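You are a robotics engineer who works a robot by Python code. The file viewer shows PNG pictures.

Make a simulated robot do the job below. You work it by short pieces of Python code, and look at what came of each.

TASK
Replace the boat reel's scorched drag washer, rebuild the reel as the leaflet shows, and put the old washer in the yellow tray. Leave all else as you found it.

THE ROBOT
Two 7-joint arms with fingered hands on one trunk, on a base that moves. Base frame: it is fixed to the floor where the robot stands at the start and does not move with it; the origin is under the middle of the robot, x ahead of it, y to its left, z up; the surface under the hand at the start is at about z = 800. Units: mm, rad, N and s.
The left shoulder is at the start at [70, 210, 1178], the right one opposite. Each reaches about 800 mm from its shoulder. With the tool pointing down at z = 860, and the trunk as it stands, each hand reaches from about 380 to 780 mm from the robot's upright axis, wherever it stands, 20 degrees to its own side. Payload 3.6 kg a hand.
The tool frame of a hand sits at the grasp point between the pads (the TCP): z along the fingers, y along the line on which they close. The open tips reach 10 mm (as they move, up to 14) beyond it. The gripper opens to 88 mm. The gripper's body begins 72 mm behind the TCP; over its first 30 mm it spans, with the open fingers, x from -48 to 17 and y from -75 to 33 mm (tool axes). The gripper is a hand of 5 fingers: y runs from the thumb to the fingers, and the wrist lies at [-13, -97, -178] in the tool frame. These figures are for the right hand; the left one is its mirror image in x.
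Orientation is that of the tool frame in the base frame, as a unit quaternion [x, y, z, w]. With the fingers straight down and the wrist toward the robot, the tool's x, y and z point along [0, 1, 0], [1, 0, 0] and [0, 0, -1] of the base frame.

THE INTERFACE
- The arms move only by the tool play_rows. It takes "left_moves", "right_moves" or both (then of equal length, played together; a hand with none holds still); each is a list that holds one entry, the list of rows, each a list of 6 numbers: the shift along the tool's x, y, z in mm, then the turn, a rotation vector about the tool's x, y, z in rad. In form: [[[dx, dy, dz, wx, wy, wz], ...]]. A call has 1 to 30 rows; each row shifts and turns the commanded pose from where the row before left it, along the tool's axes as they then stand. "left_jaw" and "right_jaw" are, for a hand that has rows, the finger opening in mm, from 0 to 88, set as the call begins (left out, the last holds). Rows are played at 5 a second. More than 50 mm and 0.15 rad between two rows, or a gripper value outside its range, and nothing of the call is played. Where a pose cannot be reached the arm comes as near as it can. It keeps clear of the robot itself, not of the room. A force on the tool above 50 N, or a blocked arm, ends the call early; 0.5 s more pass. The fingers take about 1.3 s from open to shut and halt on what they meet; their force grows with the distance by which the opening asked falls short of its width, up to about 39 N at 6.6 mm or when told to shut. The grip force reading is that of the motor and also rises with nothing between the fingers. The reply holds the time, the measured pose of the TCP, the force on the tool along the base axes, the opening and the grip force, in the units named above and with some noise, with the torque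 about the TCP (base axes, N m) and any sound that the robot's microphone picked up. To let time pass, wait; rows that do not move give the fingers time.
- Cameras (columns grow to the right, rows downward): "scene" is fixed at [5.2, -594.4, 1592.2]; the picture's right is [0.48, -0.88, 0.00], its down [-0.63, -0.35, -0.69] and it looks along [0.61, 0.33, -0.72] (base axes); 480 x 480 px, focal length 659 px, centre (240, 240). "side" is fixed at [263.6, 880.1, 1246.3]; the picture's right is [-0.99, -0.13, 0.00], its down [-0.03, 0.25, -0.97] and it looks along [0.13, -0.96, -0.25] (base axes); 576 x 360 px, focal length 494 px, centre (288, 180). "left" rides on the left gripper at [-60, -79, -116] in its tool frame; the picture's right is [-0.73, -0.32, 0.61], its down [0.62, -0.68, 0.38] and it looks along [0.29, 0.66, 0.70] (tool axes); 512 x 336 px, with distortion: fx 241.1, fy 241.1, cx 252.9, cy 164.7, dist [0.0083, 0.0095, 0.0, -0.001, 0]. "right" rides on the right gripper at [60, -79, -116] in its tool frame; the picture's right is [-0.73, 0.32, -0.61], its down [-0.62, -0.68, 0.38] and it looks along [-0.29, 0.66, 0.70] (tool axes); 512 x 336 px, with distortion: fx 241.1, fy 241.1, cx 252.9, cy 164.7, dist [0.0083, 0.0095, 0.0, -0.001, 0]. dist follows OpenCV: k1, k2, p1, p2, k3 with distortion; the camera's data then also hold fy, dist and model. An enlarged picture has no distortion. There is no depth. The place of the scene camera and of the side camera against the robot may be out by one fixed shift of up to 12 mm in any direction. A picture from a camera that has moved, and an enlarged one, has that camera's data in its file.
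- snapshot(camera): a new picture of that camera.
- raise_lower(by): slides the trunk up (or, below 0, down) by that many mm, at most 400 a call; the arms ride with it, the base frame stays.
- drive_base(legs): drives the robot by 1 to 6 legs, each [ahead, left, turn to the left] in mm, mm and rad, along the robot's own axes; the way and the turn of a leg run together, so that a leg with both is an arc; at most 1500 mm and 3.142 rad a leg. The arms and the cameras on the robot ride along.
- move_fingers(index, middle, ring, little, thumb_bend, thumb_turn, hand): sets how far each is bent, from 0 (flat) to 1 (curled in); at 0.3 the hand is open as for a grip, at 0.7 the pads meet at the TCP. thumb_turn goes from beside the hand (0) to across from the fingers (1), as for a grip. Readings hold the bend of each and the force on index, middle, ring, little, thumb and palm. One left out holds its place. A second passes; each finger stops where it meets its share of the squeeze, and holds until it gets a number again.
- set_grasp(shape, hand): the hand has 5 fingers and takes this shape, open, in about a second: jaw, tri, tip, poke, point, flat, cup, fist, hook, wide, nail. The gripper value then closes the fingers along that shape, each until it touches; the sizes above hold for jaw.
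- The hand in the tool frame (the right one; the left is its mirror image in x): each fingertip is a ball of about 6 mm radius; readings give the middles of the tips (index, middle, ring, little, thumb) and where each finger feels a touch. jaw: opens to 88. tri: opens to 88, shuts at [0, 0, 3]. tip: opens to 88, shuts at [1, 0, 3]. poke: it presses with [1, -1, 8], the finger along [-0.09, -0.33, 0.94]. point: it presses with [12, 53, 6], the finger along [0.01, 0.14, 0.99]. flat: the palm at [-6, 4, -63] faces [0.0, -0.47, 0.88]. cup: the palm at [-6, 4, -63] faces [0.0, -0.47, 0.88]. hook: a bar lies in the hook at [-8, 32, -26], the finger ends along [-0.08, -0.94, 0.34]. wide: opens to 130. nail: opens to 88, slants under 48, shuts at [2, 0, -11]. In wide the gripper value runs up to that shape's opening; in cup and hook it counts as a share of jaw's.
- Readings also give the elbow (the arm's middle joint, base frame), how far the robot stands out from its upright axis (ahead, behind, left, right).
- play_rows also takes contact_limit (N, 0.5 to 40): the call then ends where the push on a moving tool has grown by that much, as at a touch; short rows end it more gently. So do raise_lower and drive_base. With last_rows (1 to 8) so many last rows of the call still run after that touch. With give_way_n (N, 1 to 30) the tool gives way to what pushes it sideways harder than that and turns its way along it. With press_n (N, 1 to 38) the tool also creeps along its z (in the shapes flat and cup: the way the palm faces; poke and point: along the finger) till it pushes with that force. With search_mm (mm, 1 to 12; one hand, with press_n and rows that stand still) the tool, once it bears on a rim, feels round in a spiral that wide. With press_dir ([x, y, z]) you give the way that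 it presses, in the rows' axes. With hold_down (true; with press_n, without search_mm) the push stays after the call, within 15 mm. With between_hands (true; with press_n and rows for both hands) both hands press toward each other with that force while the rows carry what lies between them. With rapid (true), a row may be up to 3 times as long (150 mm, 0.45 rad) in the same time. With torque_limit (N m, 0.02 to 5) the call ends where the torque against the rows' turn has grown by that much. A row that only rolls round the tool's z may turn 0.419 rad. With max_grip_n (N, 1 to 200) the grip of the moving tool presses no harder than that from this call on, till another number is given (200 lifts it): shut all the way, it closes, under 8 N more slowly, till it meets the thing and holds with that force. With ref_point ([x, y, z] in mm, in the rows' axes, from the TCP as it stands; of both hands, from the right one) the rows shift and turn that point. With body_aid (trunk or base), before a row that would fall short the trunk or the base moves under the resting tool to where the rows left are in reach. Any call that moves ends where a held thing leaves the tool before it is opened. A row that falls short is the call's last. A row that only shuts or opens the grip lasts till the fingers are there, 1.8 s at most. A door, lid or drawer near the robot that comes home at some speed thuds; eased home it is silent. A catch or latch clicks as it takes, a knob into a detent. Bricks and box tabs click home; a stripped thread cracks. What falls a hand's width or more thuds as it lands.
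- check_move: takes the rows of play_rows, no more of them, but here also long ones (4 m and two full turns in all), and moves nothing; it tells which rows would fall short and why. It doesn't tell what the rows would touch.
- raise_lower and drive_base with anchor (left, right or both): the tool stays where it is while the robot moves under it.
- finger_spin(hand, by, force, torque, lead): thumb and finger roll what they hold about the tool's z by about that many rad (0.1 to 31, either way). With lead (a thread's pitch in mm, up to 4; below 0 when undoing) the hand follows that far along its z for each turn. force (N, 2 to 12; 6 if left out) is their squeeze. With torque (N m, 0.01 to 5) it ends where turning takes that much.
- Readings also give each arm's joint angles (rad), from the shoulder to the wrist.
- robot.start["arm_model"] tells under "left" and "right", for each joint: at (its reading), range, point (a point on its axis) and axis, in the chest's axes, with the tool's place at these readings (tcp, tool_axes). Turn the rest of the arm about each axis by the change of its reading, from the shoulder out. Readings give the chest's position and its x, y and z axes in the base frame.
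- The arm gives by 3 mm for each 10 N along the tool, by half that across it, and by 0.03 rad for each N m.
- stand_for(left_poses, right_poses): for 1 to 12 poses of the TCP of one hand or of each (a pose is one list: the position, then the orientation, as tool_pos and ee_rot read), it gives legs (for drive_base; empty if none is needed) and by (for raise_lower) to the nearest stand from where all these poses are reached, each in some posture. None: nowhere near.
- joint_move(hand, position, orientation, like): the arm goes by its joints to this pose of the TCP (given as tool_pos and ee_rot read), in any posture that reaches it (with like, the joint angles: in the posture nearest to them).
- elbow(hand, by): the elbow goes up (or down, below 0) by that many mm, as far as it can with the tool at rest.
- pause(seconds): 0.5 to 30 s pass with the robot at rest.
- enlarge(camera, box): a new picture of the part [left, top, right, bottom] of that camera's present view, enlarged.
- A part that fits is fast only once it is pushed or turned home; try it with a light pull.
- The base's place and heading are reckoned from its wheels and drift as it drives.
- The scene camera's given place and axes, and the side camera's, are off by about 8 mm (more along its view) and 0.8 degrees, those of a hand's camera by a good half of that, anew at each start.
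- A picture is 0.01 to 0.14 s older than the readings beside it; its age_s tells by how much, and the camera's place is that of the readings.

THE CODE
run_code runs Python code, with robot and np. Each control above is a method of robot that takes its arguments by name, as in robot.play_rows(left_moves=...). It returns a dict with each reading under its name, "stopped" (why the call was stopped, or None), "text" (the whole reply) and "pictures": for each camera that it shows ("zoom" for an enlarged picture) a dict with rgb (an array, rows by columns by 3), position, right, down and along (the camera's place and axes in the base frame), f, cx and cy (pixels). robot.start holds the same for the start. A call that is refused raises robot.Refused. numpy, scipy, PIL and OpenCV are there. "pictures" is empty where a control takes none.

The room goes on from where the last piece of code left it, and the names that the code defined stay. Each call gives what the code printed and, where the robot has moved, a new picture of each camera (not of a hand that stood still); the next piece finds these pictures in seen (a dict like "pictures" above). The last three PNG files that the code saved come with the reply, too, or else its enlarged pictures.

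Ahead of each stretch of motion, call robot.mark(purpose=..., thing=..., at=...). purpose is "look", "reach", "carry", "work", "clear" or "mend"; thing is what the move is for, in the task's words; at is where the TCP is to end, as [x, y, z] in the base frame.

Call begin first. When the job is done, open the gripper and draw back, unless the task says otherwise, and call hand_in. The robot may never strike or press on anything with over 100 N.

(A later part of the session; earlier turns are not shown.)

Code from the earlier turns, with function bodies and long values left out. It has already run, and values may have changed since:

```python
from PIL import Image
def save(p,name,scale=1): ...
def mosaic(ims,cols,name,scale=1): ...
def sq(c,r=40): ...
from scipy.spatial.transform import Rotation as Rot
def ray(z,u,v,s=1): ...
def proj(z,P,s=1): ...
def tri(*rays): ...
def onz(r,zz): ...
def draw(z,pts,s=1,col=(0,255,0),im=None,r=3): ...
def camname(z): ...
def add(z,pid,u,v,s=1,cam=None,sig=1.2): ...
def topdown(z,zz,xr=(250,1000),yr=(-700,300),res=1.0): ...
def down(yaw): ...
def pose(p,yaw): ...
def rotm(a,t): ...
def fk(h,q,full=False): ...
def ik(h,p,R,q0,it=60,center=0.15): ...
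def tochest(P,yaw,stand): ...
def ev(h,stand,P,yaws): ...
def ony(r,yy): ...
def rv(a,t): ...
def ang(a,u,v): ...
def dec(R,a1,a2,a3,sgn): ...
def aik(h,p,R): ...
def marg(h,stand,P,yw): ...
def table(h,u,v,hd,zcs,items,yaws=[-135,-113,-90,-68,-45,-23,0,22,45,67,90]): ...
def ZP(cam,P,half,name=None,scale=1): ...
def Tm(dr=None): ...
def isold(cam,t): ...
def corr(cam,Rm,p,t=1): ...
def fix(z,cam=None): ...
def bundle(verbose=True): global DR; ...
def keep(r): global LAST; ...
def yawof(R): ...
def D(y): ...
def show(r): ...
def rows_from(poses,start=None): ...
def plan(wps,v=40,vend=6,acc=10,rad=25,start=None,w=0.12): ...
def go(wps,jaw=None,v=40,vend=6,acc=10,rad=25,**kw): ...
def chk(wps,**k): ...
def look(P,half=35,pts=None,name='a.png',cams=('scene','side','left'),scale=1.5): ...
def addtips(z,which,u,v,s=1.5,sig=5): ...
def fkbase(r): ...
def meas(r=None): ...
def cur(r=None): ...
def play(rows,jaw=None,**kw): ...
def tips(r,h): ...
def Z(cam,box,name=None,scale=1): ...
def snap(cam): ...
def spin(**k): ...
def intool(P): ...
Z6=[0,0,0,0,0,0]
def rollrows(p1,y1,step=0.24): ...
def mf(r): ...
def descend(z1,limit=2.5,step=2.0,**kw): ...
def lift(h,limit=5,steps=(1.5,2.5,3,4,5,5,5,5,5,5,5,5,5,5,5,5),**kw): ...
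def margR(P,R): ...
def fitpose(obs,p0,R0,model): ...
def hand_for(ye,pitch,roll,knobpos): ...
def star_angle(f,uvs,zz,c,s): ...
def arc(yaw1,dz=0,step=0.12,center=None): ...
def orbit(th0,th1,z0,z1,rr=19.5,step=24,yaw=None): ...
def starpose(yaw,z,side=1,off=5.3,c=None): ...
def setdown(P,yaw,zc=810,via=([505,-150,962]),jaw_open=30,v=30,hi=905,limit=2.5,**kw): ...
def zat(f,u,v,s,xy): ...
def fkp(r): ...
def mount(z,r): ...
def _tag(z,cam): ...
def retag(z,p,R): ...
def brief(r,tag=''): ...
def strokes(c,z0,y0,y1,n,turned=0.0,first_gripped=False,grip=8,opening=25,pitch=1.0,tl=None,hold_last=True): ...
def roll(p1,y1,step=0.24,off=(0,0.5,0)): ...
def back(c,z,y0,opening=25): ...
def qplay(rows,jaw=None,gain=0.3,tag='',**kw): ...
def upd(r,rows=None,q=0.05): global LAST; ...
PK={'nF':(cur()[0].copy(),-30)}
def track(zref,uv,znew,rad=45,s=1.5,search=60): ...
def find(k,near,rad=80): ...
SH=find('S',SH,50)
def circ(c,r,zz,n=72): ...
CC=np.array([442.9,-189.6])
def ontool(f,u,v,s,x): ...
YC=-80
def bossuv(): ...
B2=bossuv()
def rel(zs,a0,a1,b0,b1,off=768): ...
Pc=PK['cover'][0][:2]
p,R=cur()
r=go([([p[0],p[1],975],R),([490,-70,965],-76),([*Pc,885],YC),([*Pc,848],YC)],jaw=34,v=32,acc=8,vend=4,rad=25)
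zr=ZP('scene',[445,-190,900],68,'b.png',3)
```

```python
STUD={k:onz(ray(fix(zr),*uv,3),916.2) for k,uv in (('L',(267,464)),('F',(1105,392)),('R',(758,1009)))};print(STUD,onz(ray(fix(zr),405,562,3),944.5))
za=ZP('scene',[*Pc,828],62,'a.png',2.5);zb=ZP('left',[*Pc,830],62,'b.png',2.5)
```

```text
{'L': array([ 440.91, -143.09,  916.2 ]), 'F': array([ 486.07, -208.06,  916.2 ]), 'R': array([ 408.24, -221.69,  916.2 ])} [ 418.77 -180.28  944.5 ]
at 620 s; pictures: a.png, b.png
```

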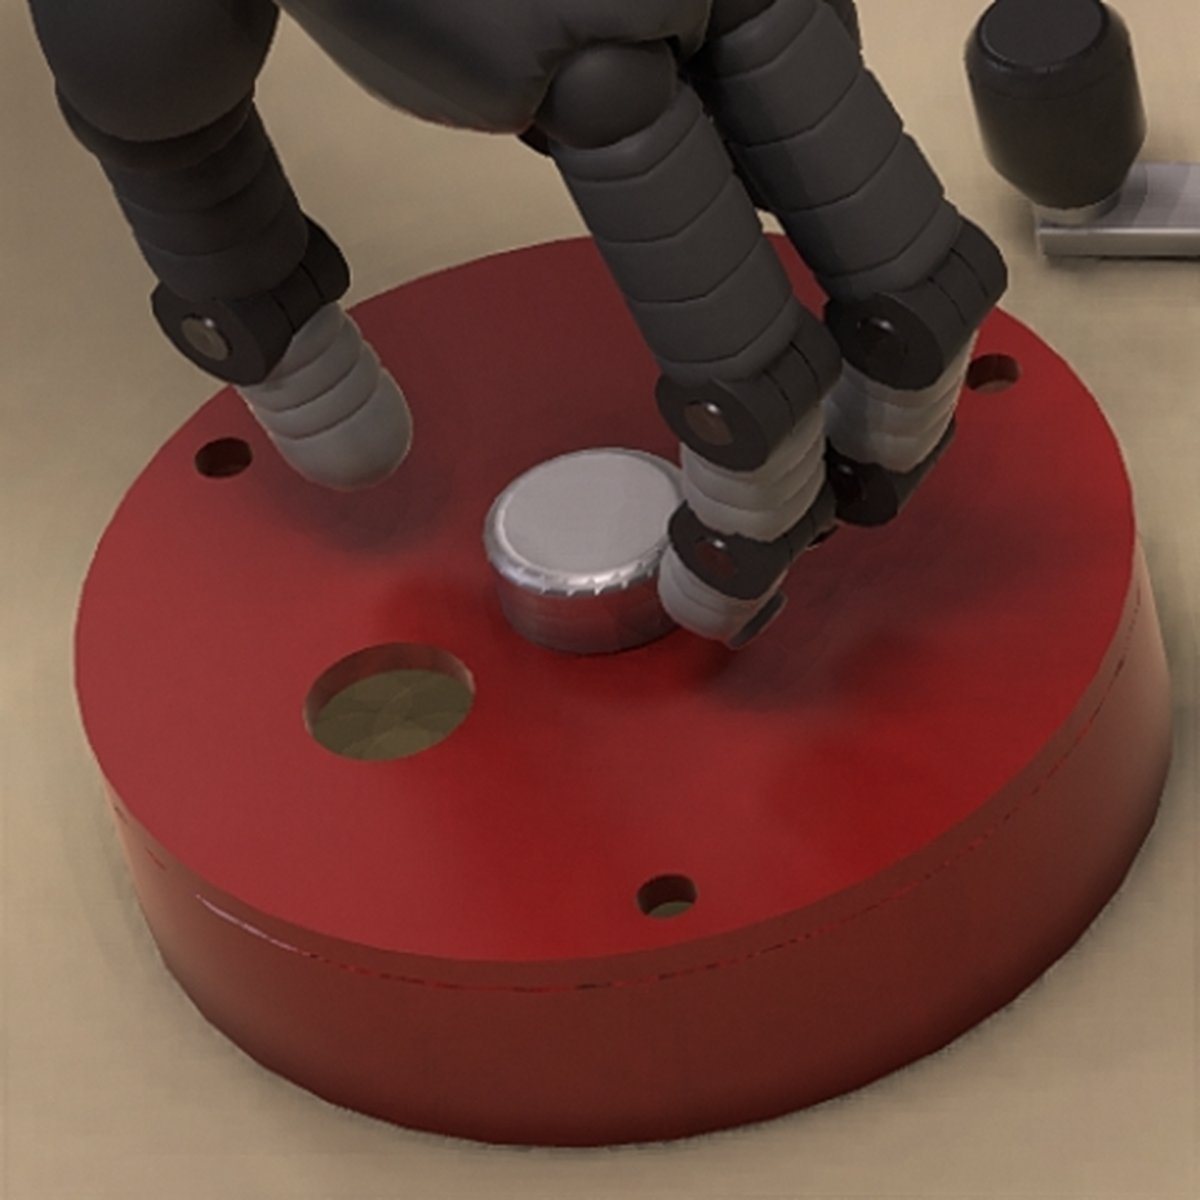

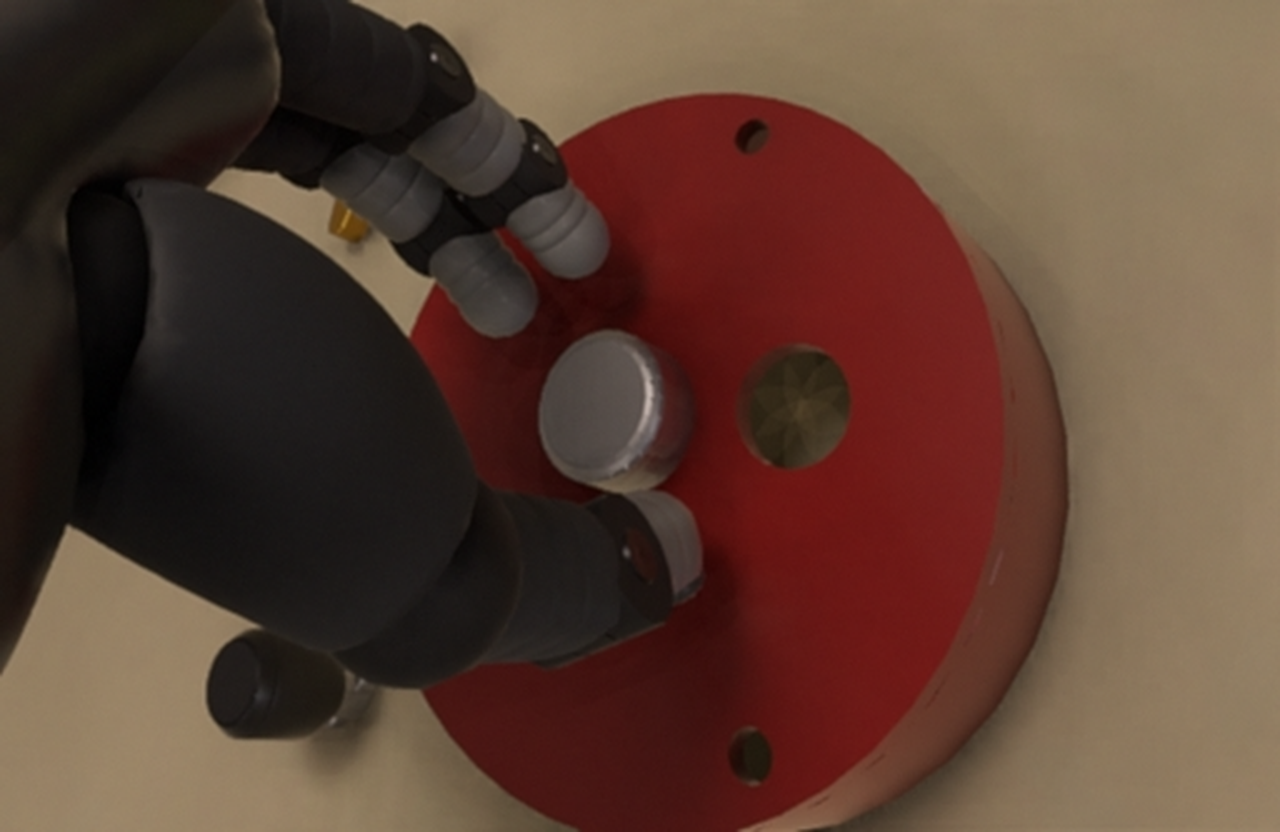

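```python
HO={k:onz(ray(fix(za),*uv,2.5),828.4) for k,uv in (('L',(223,457)),('F',(993,373)),('R',(667,896)))};HS=onz(ray(fix(za),390,702,2.5),828.4);print(HO,HS)
def kabsch2(A,B):
    A=np.array(A)[:,:2];B=np.array(B)[:,:2];a,b=A.mean(0),B.mean(0);A0,B0=A-a,B-b
    th=np.arctan2((A0[:,0]*B0[:,1]-A0[:,1]*B0[:,0]).sum(),(A0*B0).sum());Rm=np.array([[np.cos(th),-np.sin(th)],[np.sin(th),np.cos(th)]])
    return np.degrees(th),Rm,b-Rm@a,(A@Rm.T+b-Rm@a-B)
th,Rm,t,res=kabsch2([STUD[k] for k in 'LFR'],[HO[k] for k in 'LFR']);print(th,res,'centre',Rm@CC+t)
B_=onz(ray(fix(zb),595,403,2.5),838.7);print('boss hand',B_,intool(B_),'boss scene',onz(ray(fix(za),590,512,2.5),838.7))
print([ (k,onz(ray(fix(zb),*uv,2.5),828.4)) for k,uv in (('R',(752,136)),('L',(750,756)),('S',(795,407)))])
```

```text
{'L': array([547.45,  55.47, 828.4 ]), 'F': array([595.84,  -7.81, 828.4 ]), 'R': array([518.42, -24.99, 828.4 ])} [527.07  17.06 828.4 ]
2.6398412514963283 [[ 0.09 -0.3 ]
 [-0.2   0.16]
 [ 0.11  0.14]] centre [551.67   8.8 ]
boss hand [551.4    6.97 838.7 ] [2.11 1.09 9.44] boss scene [551.46   8.17 838.7 ]
[('R', array([518.38, -26.88, 828.4 ])), ('L', array([547.45,  53.75, 828.4 ])), ('S', array([526.71,  15.97, 828.4 ]))]
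at 620 s; pictures: none, as the robot has not moved
```

```python
r=qplay([[0.9,0.5,2,0,0,0],[0.9,0.4,3,0,0,0],[0.2,0.1,2.7,0,0,0],[0,0,1.3,0,0,0]],jaw=28,tag='down')
r=play([Z6]*6,press_n=3.5)
r=play([Z6]*10,jaw=0,max_grip_n=12,press_n=3)
B3=bossuv();mosaic([B2,B3],2,'b.png',1.5)
zs=look([*Pc,835],25,cams=('scene','left'))
```

```text
down t 620.7 p [550.8   7.7 839.7] yaw -80 F [ 0.1  0.7 -0.7] Mz 0.02 open 27.8 ff [0.0, 0.0, 0.0]  
t 622.0 stop: None | p [551.1   9.4 837.9] yaw -80.0 tilt [-0.12  0.1 ] F [-0.1, 0.8, 5.4] M [0.03, 0.02, 0.01] open 29.2 grip 0.0 ff [1.0, 0.7, 0.1, 0.0, 2.8, 0.0]
   tips [[-7.1, 19.5, 3.5], [7.2, 19.4, 3.6], [21.0, -5.9, -46.2], [30.9, -6.5, -51.8], [-0.2, -20.8, 1.5]] q [1.831, 1.71, -1.932, 2.285, 1.52, -0.873, -0.073] chest z 1048.7
   * left_mean force: [0.57, 0.07, 2.44]
   * left_touch: [[-10.2, 19.7, 9.7], [10.1, 19.4, 10.0], -, -, [-3.0, -23.3, 9.9]]
   * right_mean force: [-0.06, -0.09, 0.01]
   * left joints allow a turn about the tool's z of: [1.745, -0.873]
   est [551.1   9.4 837.9]
t 624.2 stop: None | p [551.2   9.3 838.2] yaw -80.0 tilt [-0.11 -0.01] F [-1.4, -1.0, 1.6] M [-0.03, -0.01, -0.02] open 14.8 grip 11.4 ff [6.5, 6.8, 0.0, 0.0, 11.7, 0.0]
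   tips [[-8.2, 13.4, 2.8], [8.4, 13.1, 3.0], [21.0, -5.0, -54.1], [30.3, -6.4, -58.1], [0.5, -14.2, 1.9]] q [1.829, 1.712, -1.93, 2.285, 1.522, -0.871, -0.075] chest z 1048.6
   * left_mean force: [-0.31, -0.59, 3.09]
   * left_touch: [[-5.2, 10.3, 4.6], [7.3, 11.2, 4.8], -, -, [0.0, -10.5, 2.6]]
   * right_mean force: [0.21, -0.32, -0.04]
   * left joints allow a turn about the tool's z of: [1.745, -0.873]
   est [551.2   9.3 838.2]
at 624 s; pictures: scene, left, side, b.png, a.png
```

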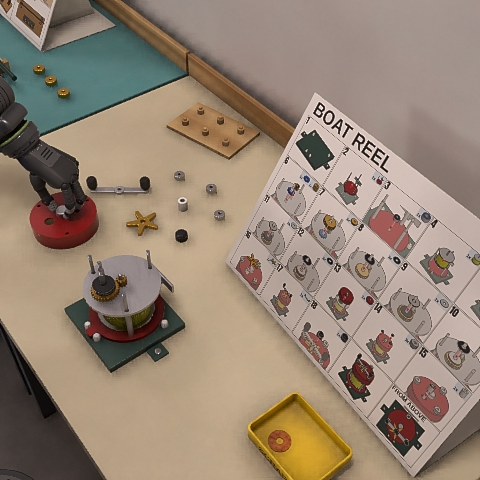

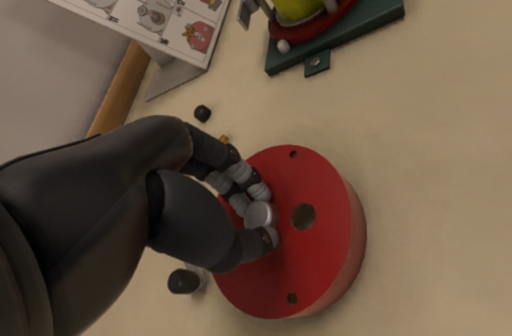

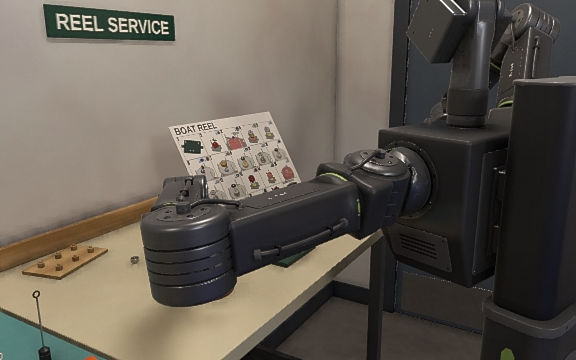

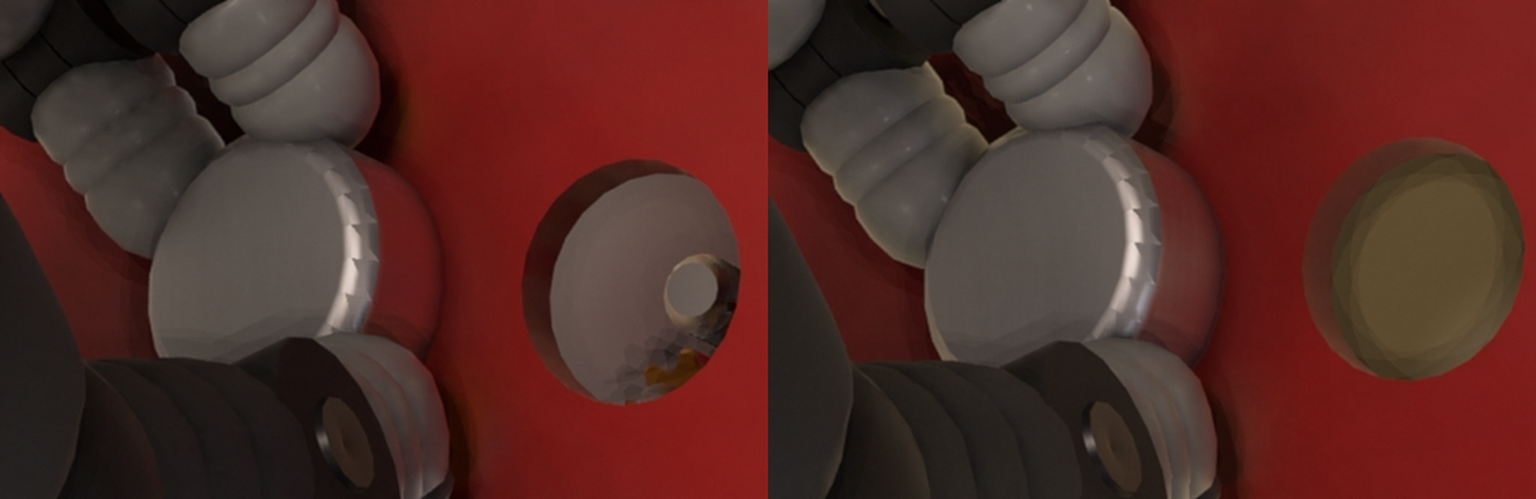

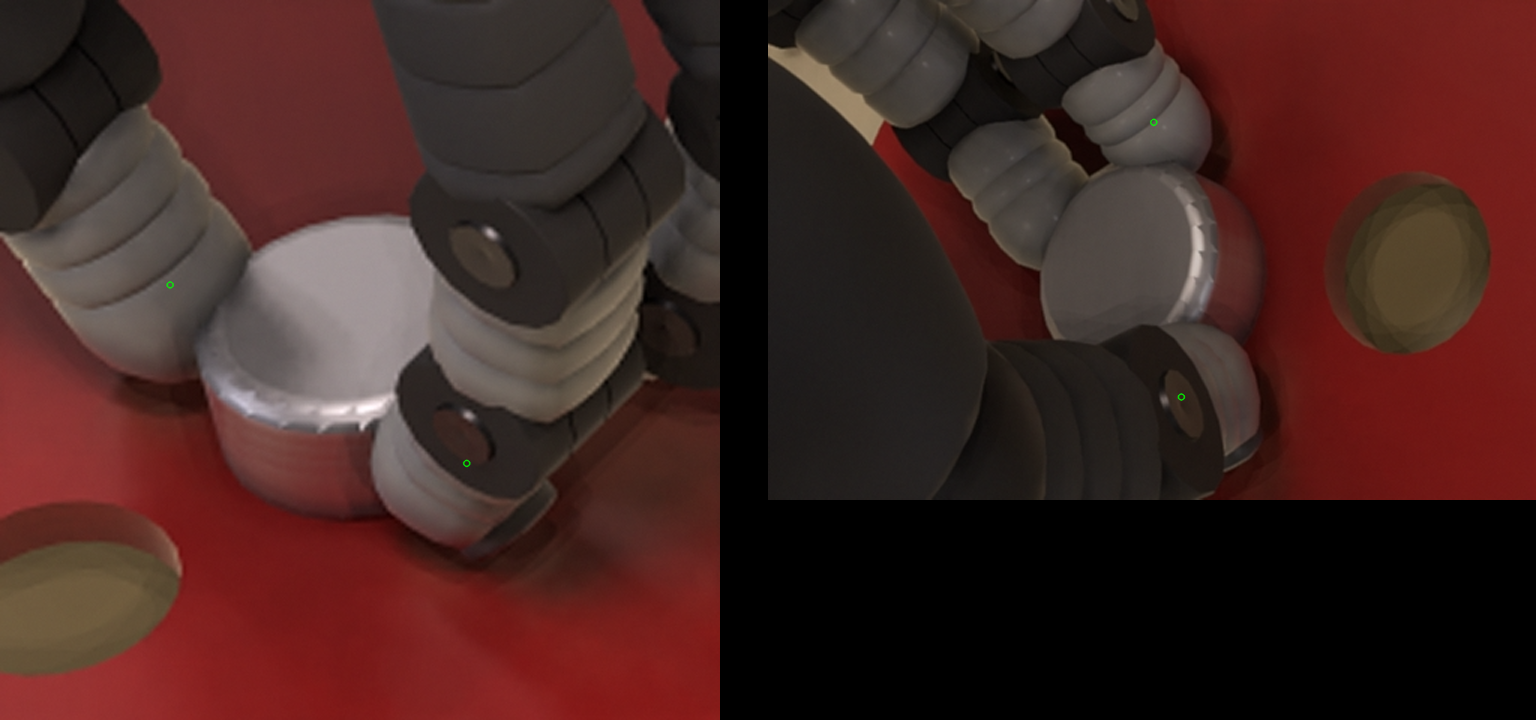

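```python
robot.mark(purpose='carry',thing='red cover',at=[*CC,918])
p,R=cur()
r=play(rows_from([(p+[0,0,z],R) for z in (1,2.2,4,6.5,10,14,18,21)]))
B4=bossuv();mosaic([B3,B4],2,'b.png',1.5)
```

```text
t 626.9 stop: None | p [551.7   7.9 857.6] yaw -80.0 tilt [-0.24  0.09] F [-0.1, 0.3, -1.3] M [-0.03, 0.01, 0.02] open 14.7 grip 11.5 ff [5.8, 7.3, 0.0, 0.1, 11.5, 0.0]
   tips [[-8.2, 13.4, 2.8], [6.7, 14.3, 3.5], [21.3, -4.3, -54.6], [30.9, -4.7, -58.5], [0.5, -14.2, 1.9]] q [1.85, 1.71, -1.876, 2.29, 1.566, -0.93, -0.068] chest z 1048.6
   * left_touch: [[-4.5, 9.4, 3.4], [6.0, 10.1, 3.7], -, -, [-0.6, -9.9, 1.8]]
   * left joints allow a turn about the tool's z of: [1.222, -0.698]
   est [551.43   8.64 858.45]
at 627 s; pictures: scene, left, side, b.png
```

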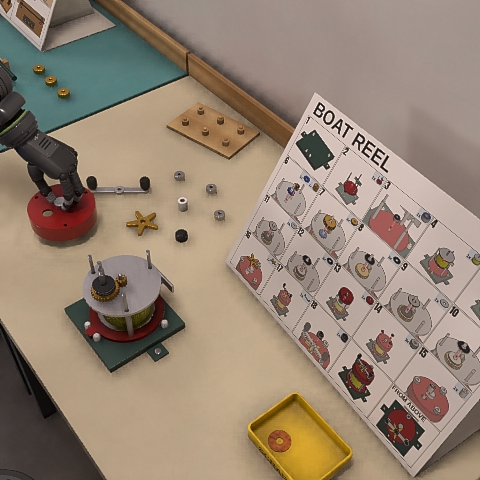

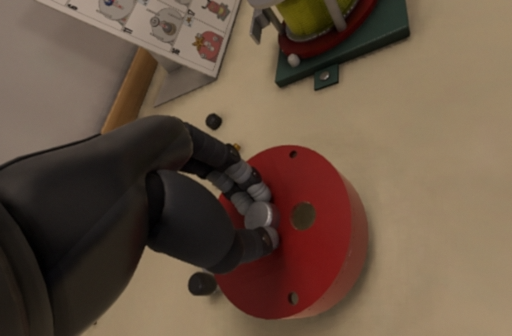

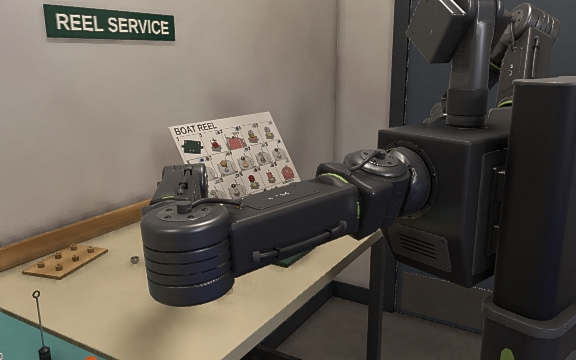

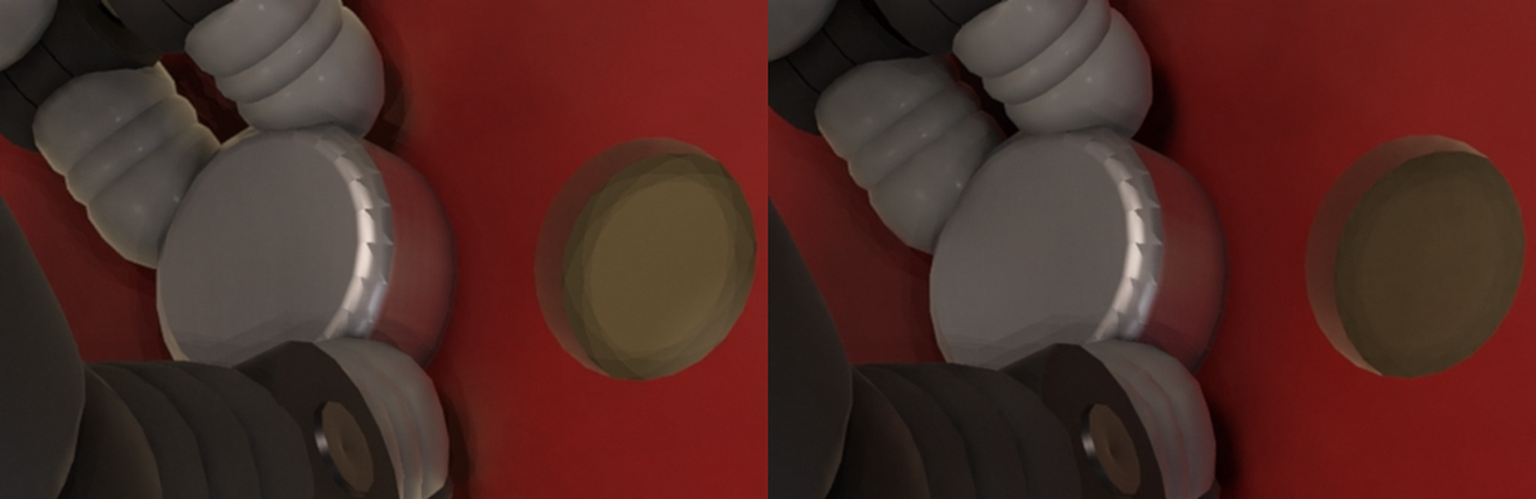

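```python
p,R=cur();YC2=-83.2
GC=CC+[0.3,0.2]
wps=[([p[0],p[1],935],R),([505,-75,1002],-82),([*GC,1002],YC2),([*GC,961],YC2)]
chk(wps,rad=25,vend=3,v=22,acc=4)
r=go(wps,rad=25,vend=3,v=22,acc=4)
za=ZP('scene',[*CC,940],66,'a.png',2.5);zb=ZP('left',[*CC,950],62,'b.png',2.5);zc=ZP('side',[*CC,925],38,'c.png',2.5)
```

```text
22 every row is in reach
left fingertips at the last pose, as now bent (base frame): [[436.0, -204.0, 957.0], [451.0, -203.0, 956.0], [463.0, -184.0, 1015.0], [473.0, -181.0, 1019.0], [441.0, -176.0, 958.0]]
t 631.8 stop: None | p [ 442.2 -189.2  959.6] yaw -83.1 tilt [0.09 0.35] F [-0.1, 0.0, -1.0] M [-0.03, 0.01, -0.02] open 15.1 grip 11.6 ff [5.7, 6.8, 0.0, 0.1, 10.6, 0.0]
   tips [[-8.2, 13.4, 2.8], [7.2, 13.5, 3.2], [21.3, -4.3, -54.6], [30.9, -4.7, -58.5], [0.5, -14.2, 1.9]] q [1.984, 0.916, -1.714, 2.204, 1.494, -1.051, 0.679] chest z 1048.1
   * left_touch: [[-5.3, 10.0, 2.2], [5.6, 9.8, 3.4], -, -, [0.4, -10.1, 2.3]]
   * left joints allow a turn about the tool's z of: [1.745, -2.269]
   est [ 442.66 -189.29  960.24]
at 632 s; pictures: scene, left, side, a.png, b.png, c.png
```

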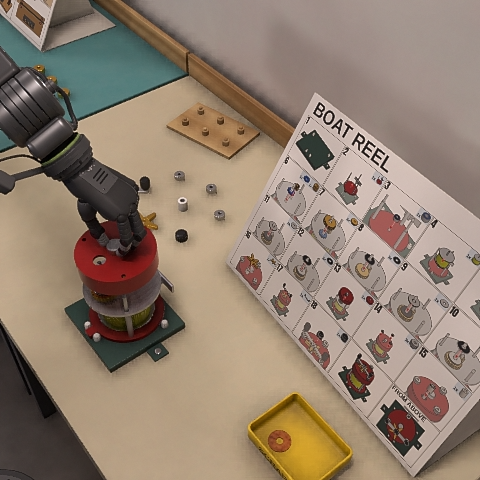

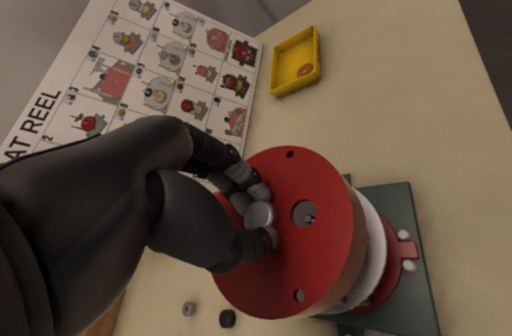

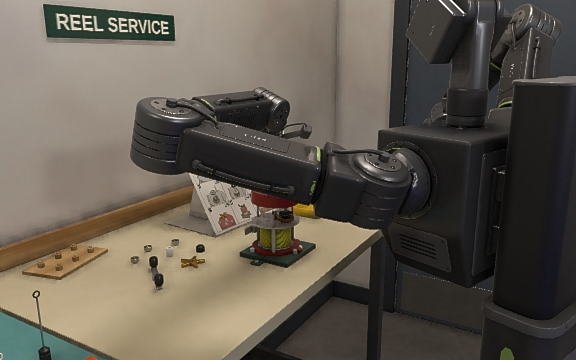

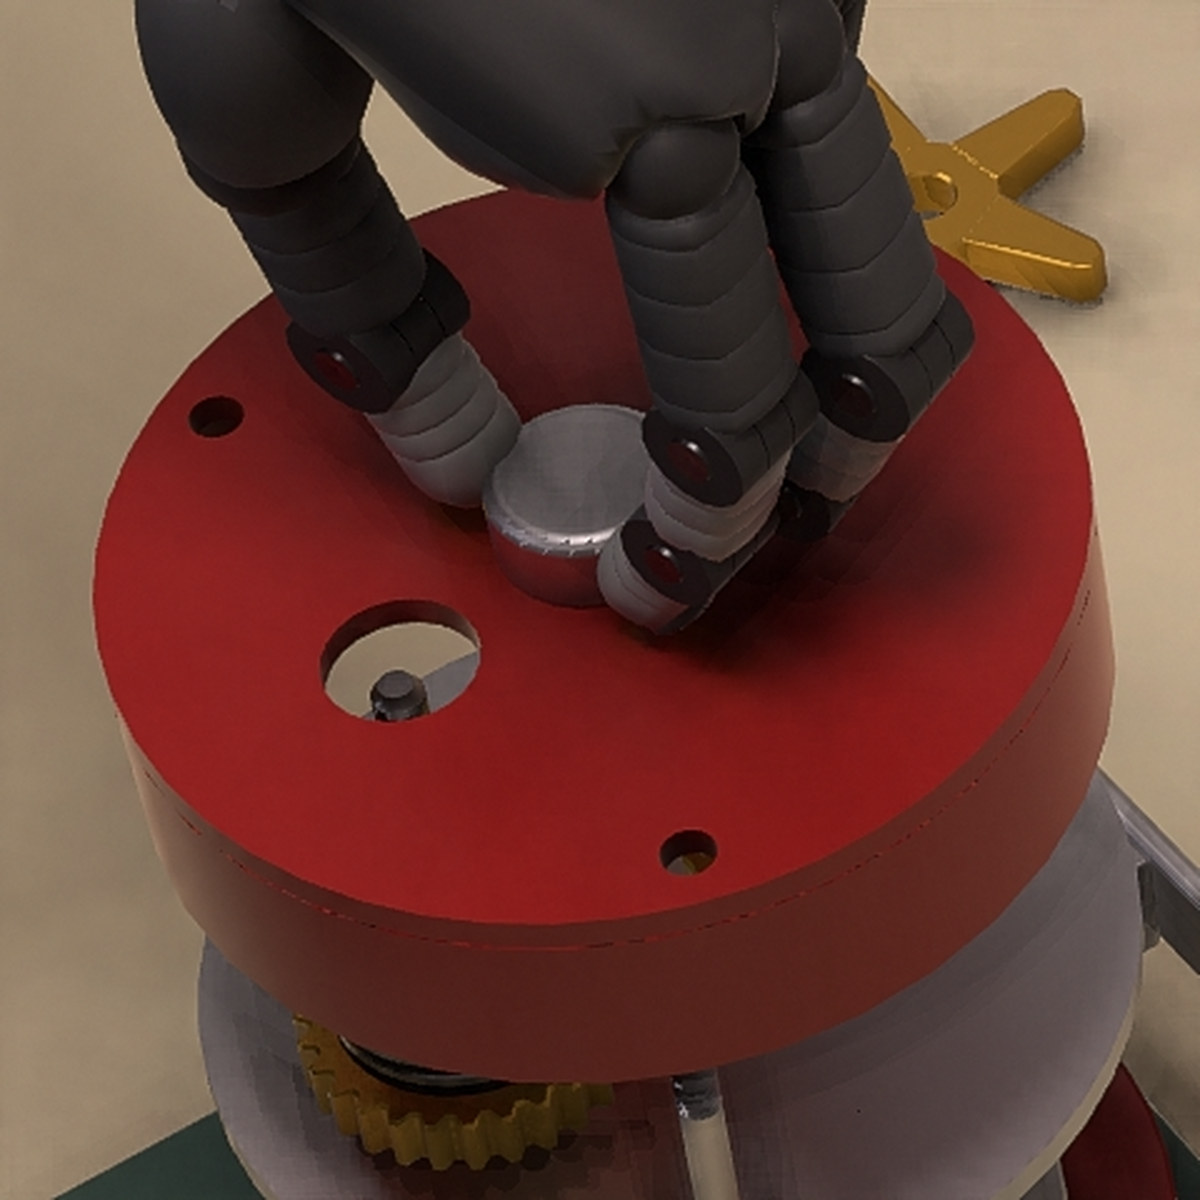

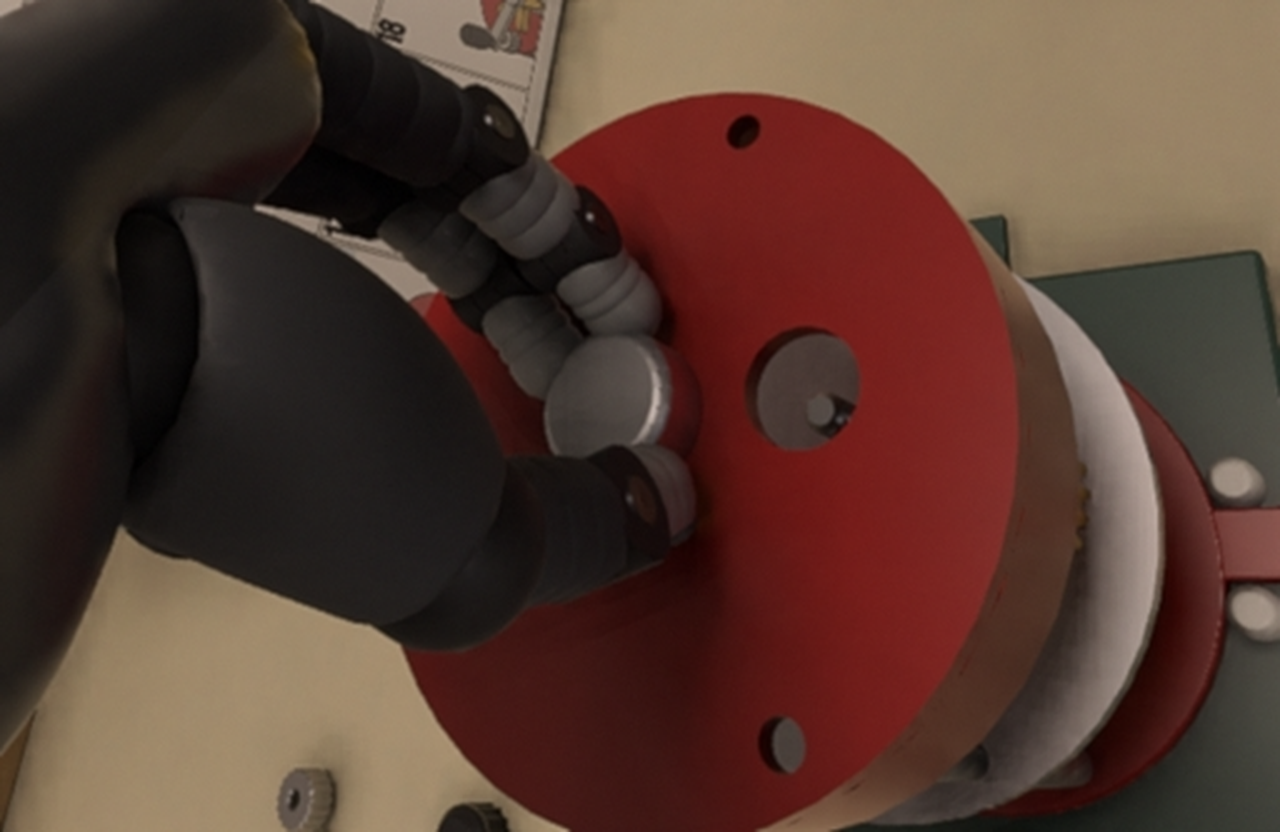

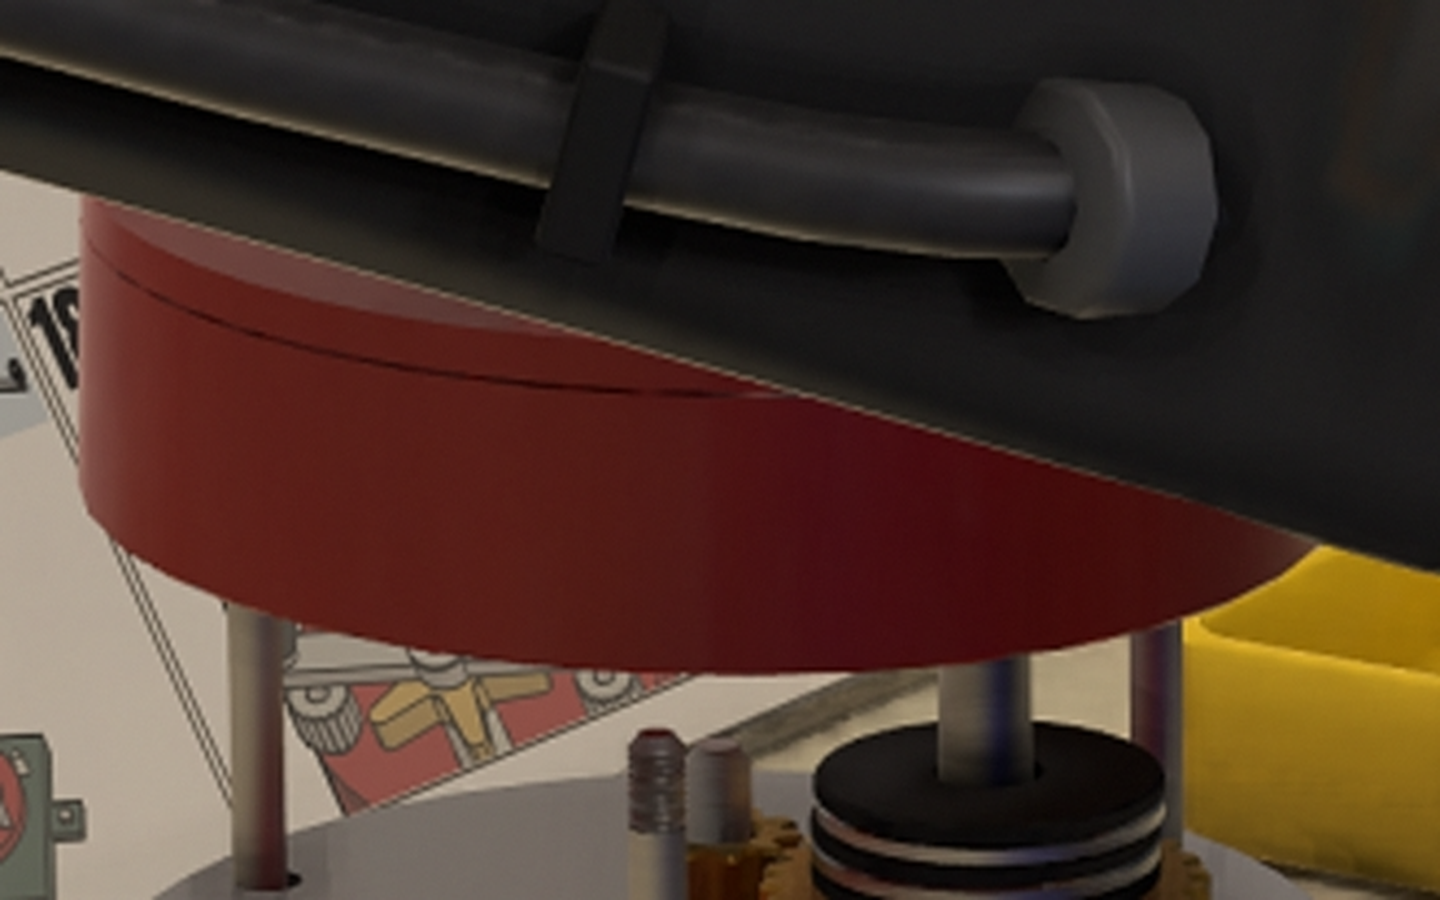

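```python
from scipy.optimize import least_squares
from scipy.ndimage import map_coordinates
c_tab=Rm@CC+t
CM={k:np.r_[STUD[k][:2]-CC,0] for k in 'LFR'};CM['S']=np.r_[Rm.T@(HS[:2]-c_tab),0];print(CM)
def cpose(x,P): return Rot.from_rotvec(x[3:6]).apply(P)+x[:3]
def rededges(z,x,rng=9):
    f=fix(z);im=np.asarray(z['rgb']).astype(float);red=(im[...,0]-im[...,1])/(im[...,0]+im[...,1]+8);lum=im.mean(2);out=[]
    vd=f['position']-x[:3];az=np.arctan2(vd[1],vd[0])
    for zz,a0 in ((0,az+np.pi),(-28,az)):
        for a in a0+np.radians(np.arange(-76,77,4)):
            P=np.array([[54*np.cos(b),54*np.sin(b),zz] for b in (a,a+0.01)]);uv=proj(f,cpose(x,P));n=uv[1]-uv[0];n=np.array([n[1],-n[0]])/np.linalg.norm(n)
            if n@(uv[0]-proj(f,cpose(x,np.array([0,0,-14.]))))<0: n=-n
            s=np.arange(-rng,rng+0.01,0.25);q=uv[0]+s[:,None]*n
            if q.min()<1 or q[:,0].max()>im.shape[1]-2 or q[:,1].max()>im.shape[0]-2: continue
            g=map_coordinates(im[...,1],q.T[::-1],order=1);rr=map_coordinates(red,q.T[::-1],order=1)
            if rr[:8].mean()<0.33 or rr[-8:].mean()>0.2 or g[-8:].mean()<g[:8].mean()+35: continue
            gi=np.median(g[:12]);k=np.argmax(g>gi+0.5*(min(g[-8:].mean(),gi+90)-gi));out.append((P[0],q[k],n))
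    return f,out
def fitcover(x0,holes,zs_,it=3):
    x=np.r_[x0,0,0,0]
    for i in range(it):
        E=[rededges(z,x[:6]+(np.r_[x[6:9],0,0,0] if fix(z)['cam']=='left' else 0),rng=(14,7,5)[min(i,2)]) for z in zs_]
        def res(x):
            o=[]
            def xx(f): return x[:6]+(np.r_[x[6:9],0,0,0] if f['cam']=='left' else 0)
            for f,ed in E:
                sc=f['f']/np.linalg.norm(f['position']-x[:3])
                if ed:
                    P=np.array([e[0] for e in ed]);o+=list((((proj(f,cpose(xx(f),P))-np.array([e[1] for e in ed]))*np.array([e[2] for e in ed])).sum(1))/sc*0.5)
            for z,k,uv,s in holes:
                f=fix(z);sc=f['f']/np.linalg.norm(f['position']-x[:3]);o+=list((proj(f,cpose(xx(f),CM[k]))-np.array(uv)/s)/sc*1.5)
            return np.r_[o,x[6:9]*0.1]
        so=least_squares(res,x,loss='soft_l1',f_scale=0.2);x=so.x
    print('edges',[len(e[1]) for e in E],'rms %.2f'%np.sqrt(np.mean(so.fun**2)),'pos',x[:3],'off',x[:2]-CC,'rot deg',np.degrees(x[3:6]),'handcam shift',x[6:])
    for k in 'LFR': print('  ',k,cpose(x[:6],CM[k])-STUD[k])
    return x[:6]
XC=fitcover(np.r_[CC,949.5,0,0,0.05],[(za,'L',(216,416),2.5),(za,'R',(688,852),2.5),(za,'S',(401,661),2.5),(zb,'R',(743,131),2.5),(zb,'L',(782,744),2.5),(zb,'S',(802,388),2.5)],[za,zb,zc])
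```

```text
{'L': array([-1.99, 46.51,  0.  ]), 'F': array([ 43.17, -18.46,   0.  ]), 'R': array([-34.66, -32.09,   0.  ]), 'S': array([-24.2 ,   9.38,   0.  ])}
edges [20, 16, 32] rms 0.14 pos [ 442.89 -189.85  950.78] off [-0.01 -0.25] rot deg [-0.25 -1.53  4.23] handcam shift [-0.68  1.   -0.04]
   L [-3.43 -0.53 34.28]
   F [ 1.22  2.98 35.82]
   R [ 2.47 -2.72 33.83]
at 632 s; pictures: none, as the robot has not moved
```

```python
def covermove(x,ztop,fr,prof):
    """poses that bring the cover from pose x to level, centred, with its top at ztop"""
    p,R=cur();out=[]
    for s,t in zip(fr,prof):
        Q=Rot.from_rotvec(-x[3:6]*s);c=np.r_[x[:2]+(CC-x[:2])*s,x[2]+(ztop-x[2])*t]
        out.append((c+Q.apply(p-x[:3]),Q*R))
    return rows_from(out)
r=play(covermove(XC,921.5,(0.25,0.6,0.9,1,1,1,1,1,1,1),(0.03,0.09,0.18,0.31,0.46,0.61,0.75,0.87,0.95,1)),contact_limit=2.5)
za=ZP('scene',[*CC,912],66,'a.png',2.5);zb=ZP('left',[*CC,921],62,'b.png',2.5);zc=ZP('side',[*CC,910],38,'c.png',2.5)
```

```text
t 634.4 stop: None | p [ 442.3 -189.8  930.9] yaw -87.3 tilt [-1.27  0.31] F [-0.7, 0.0, -1.1] M [-0.02, 0.0, 0.04] open 15.1 grip 11.9 ff [5.8, 6.4, 0.1, 0.1, 10.7, 0.0]
   tips [[-8.2, 13.4, 2.8], [7.2, 13.5, 3.2], [21.3, -4.3, -54.6], [30.9, -4.7, -58.5], [0.5, -14.2, 1.9]] q [1.904, 0.941, -1.731, 2.206, 1.471, -0.977, 0.592] chest z 1048.1
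   * left_touch: [[-5.2, 10.2, 3.0], [6.0, 9.8, 3.2], -, -, [-0.1, -10.3, 1.4]]
   * left joints allow a turn about the tool's z of: [1.745, -2.443]
   est [ 442.69 -189.36  930.94]
at 634 s; pictures: scene, left, side, a.png, b.png, c.png
```

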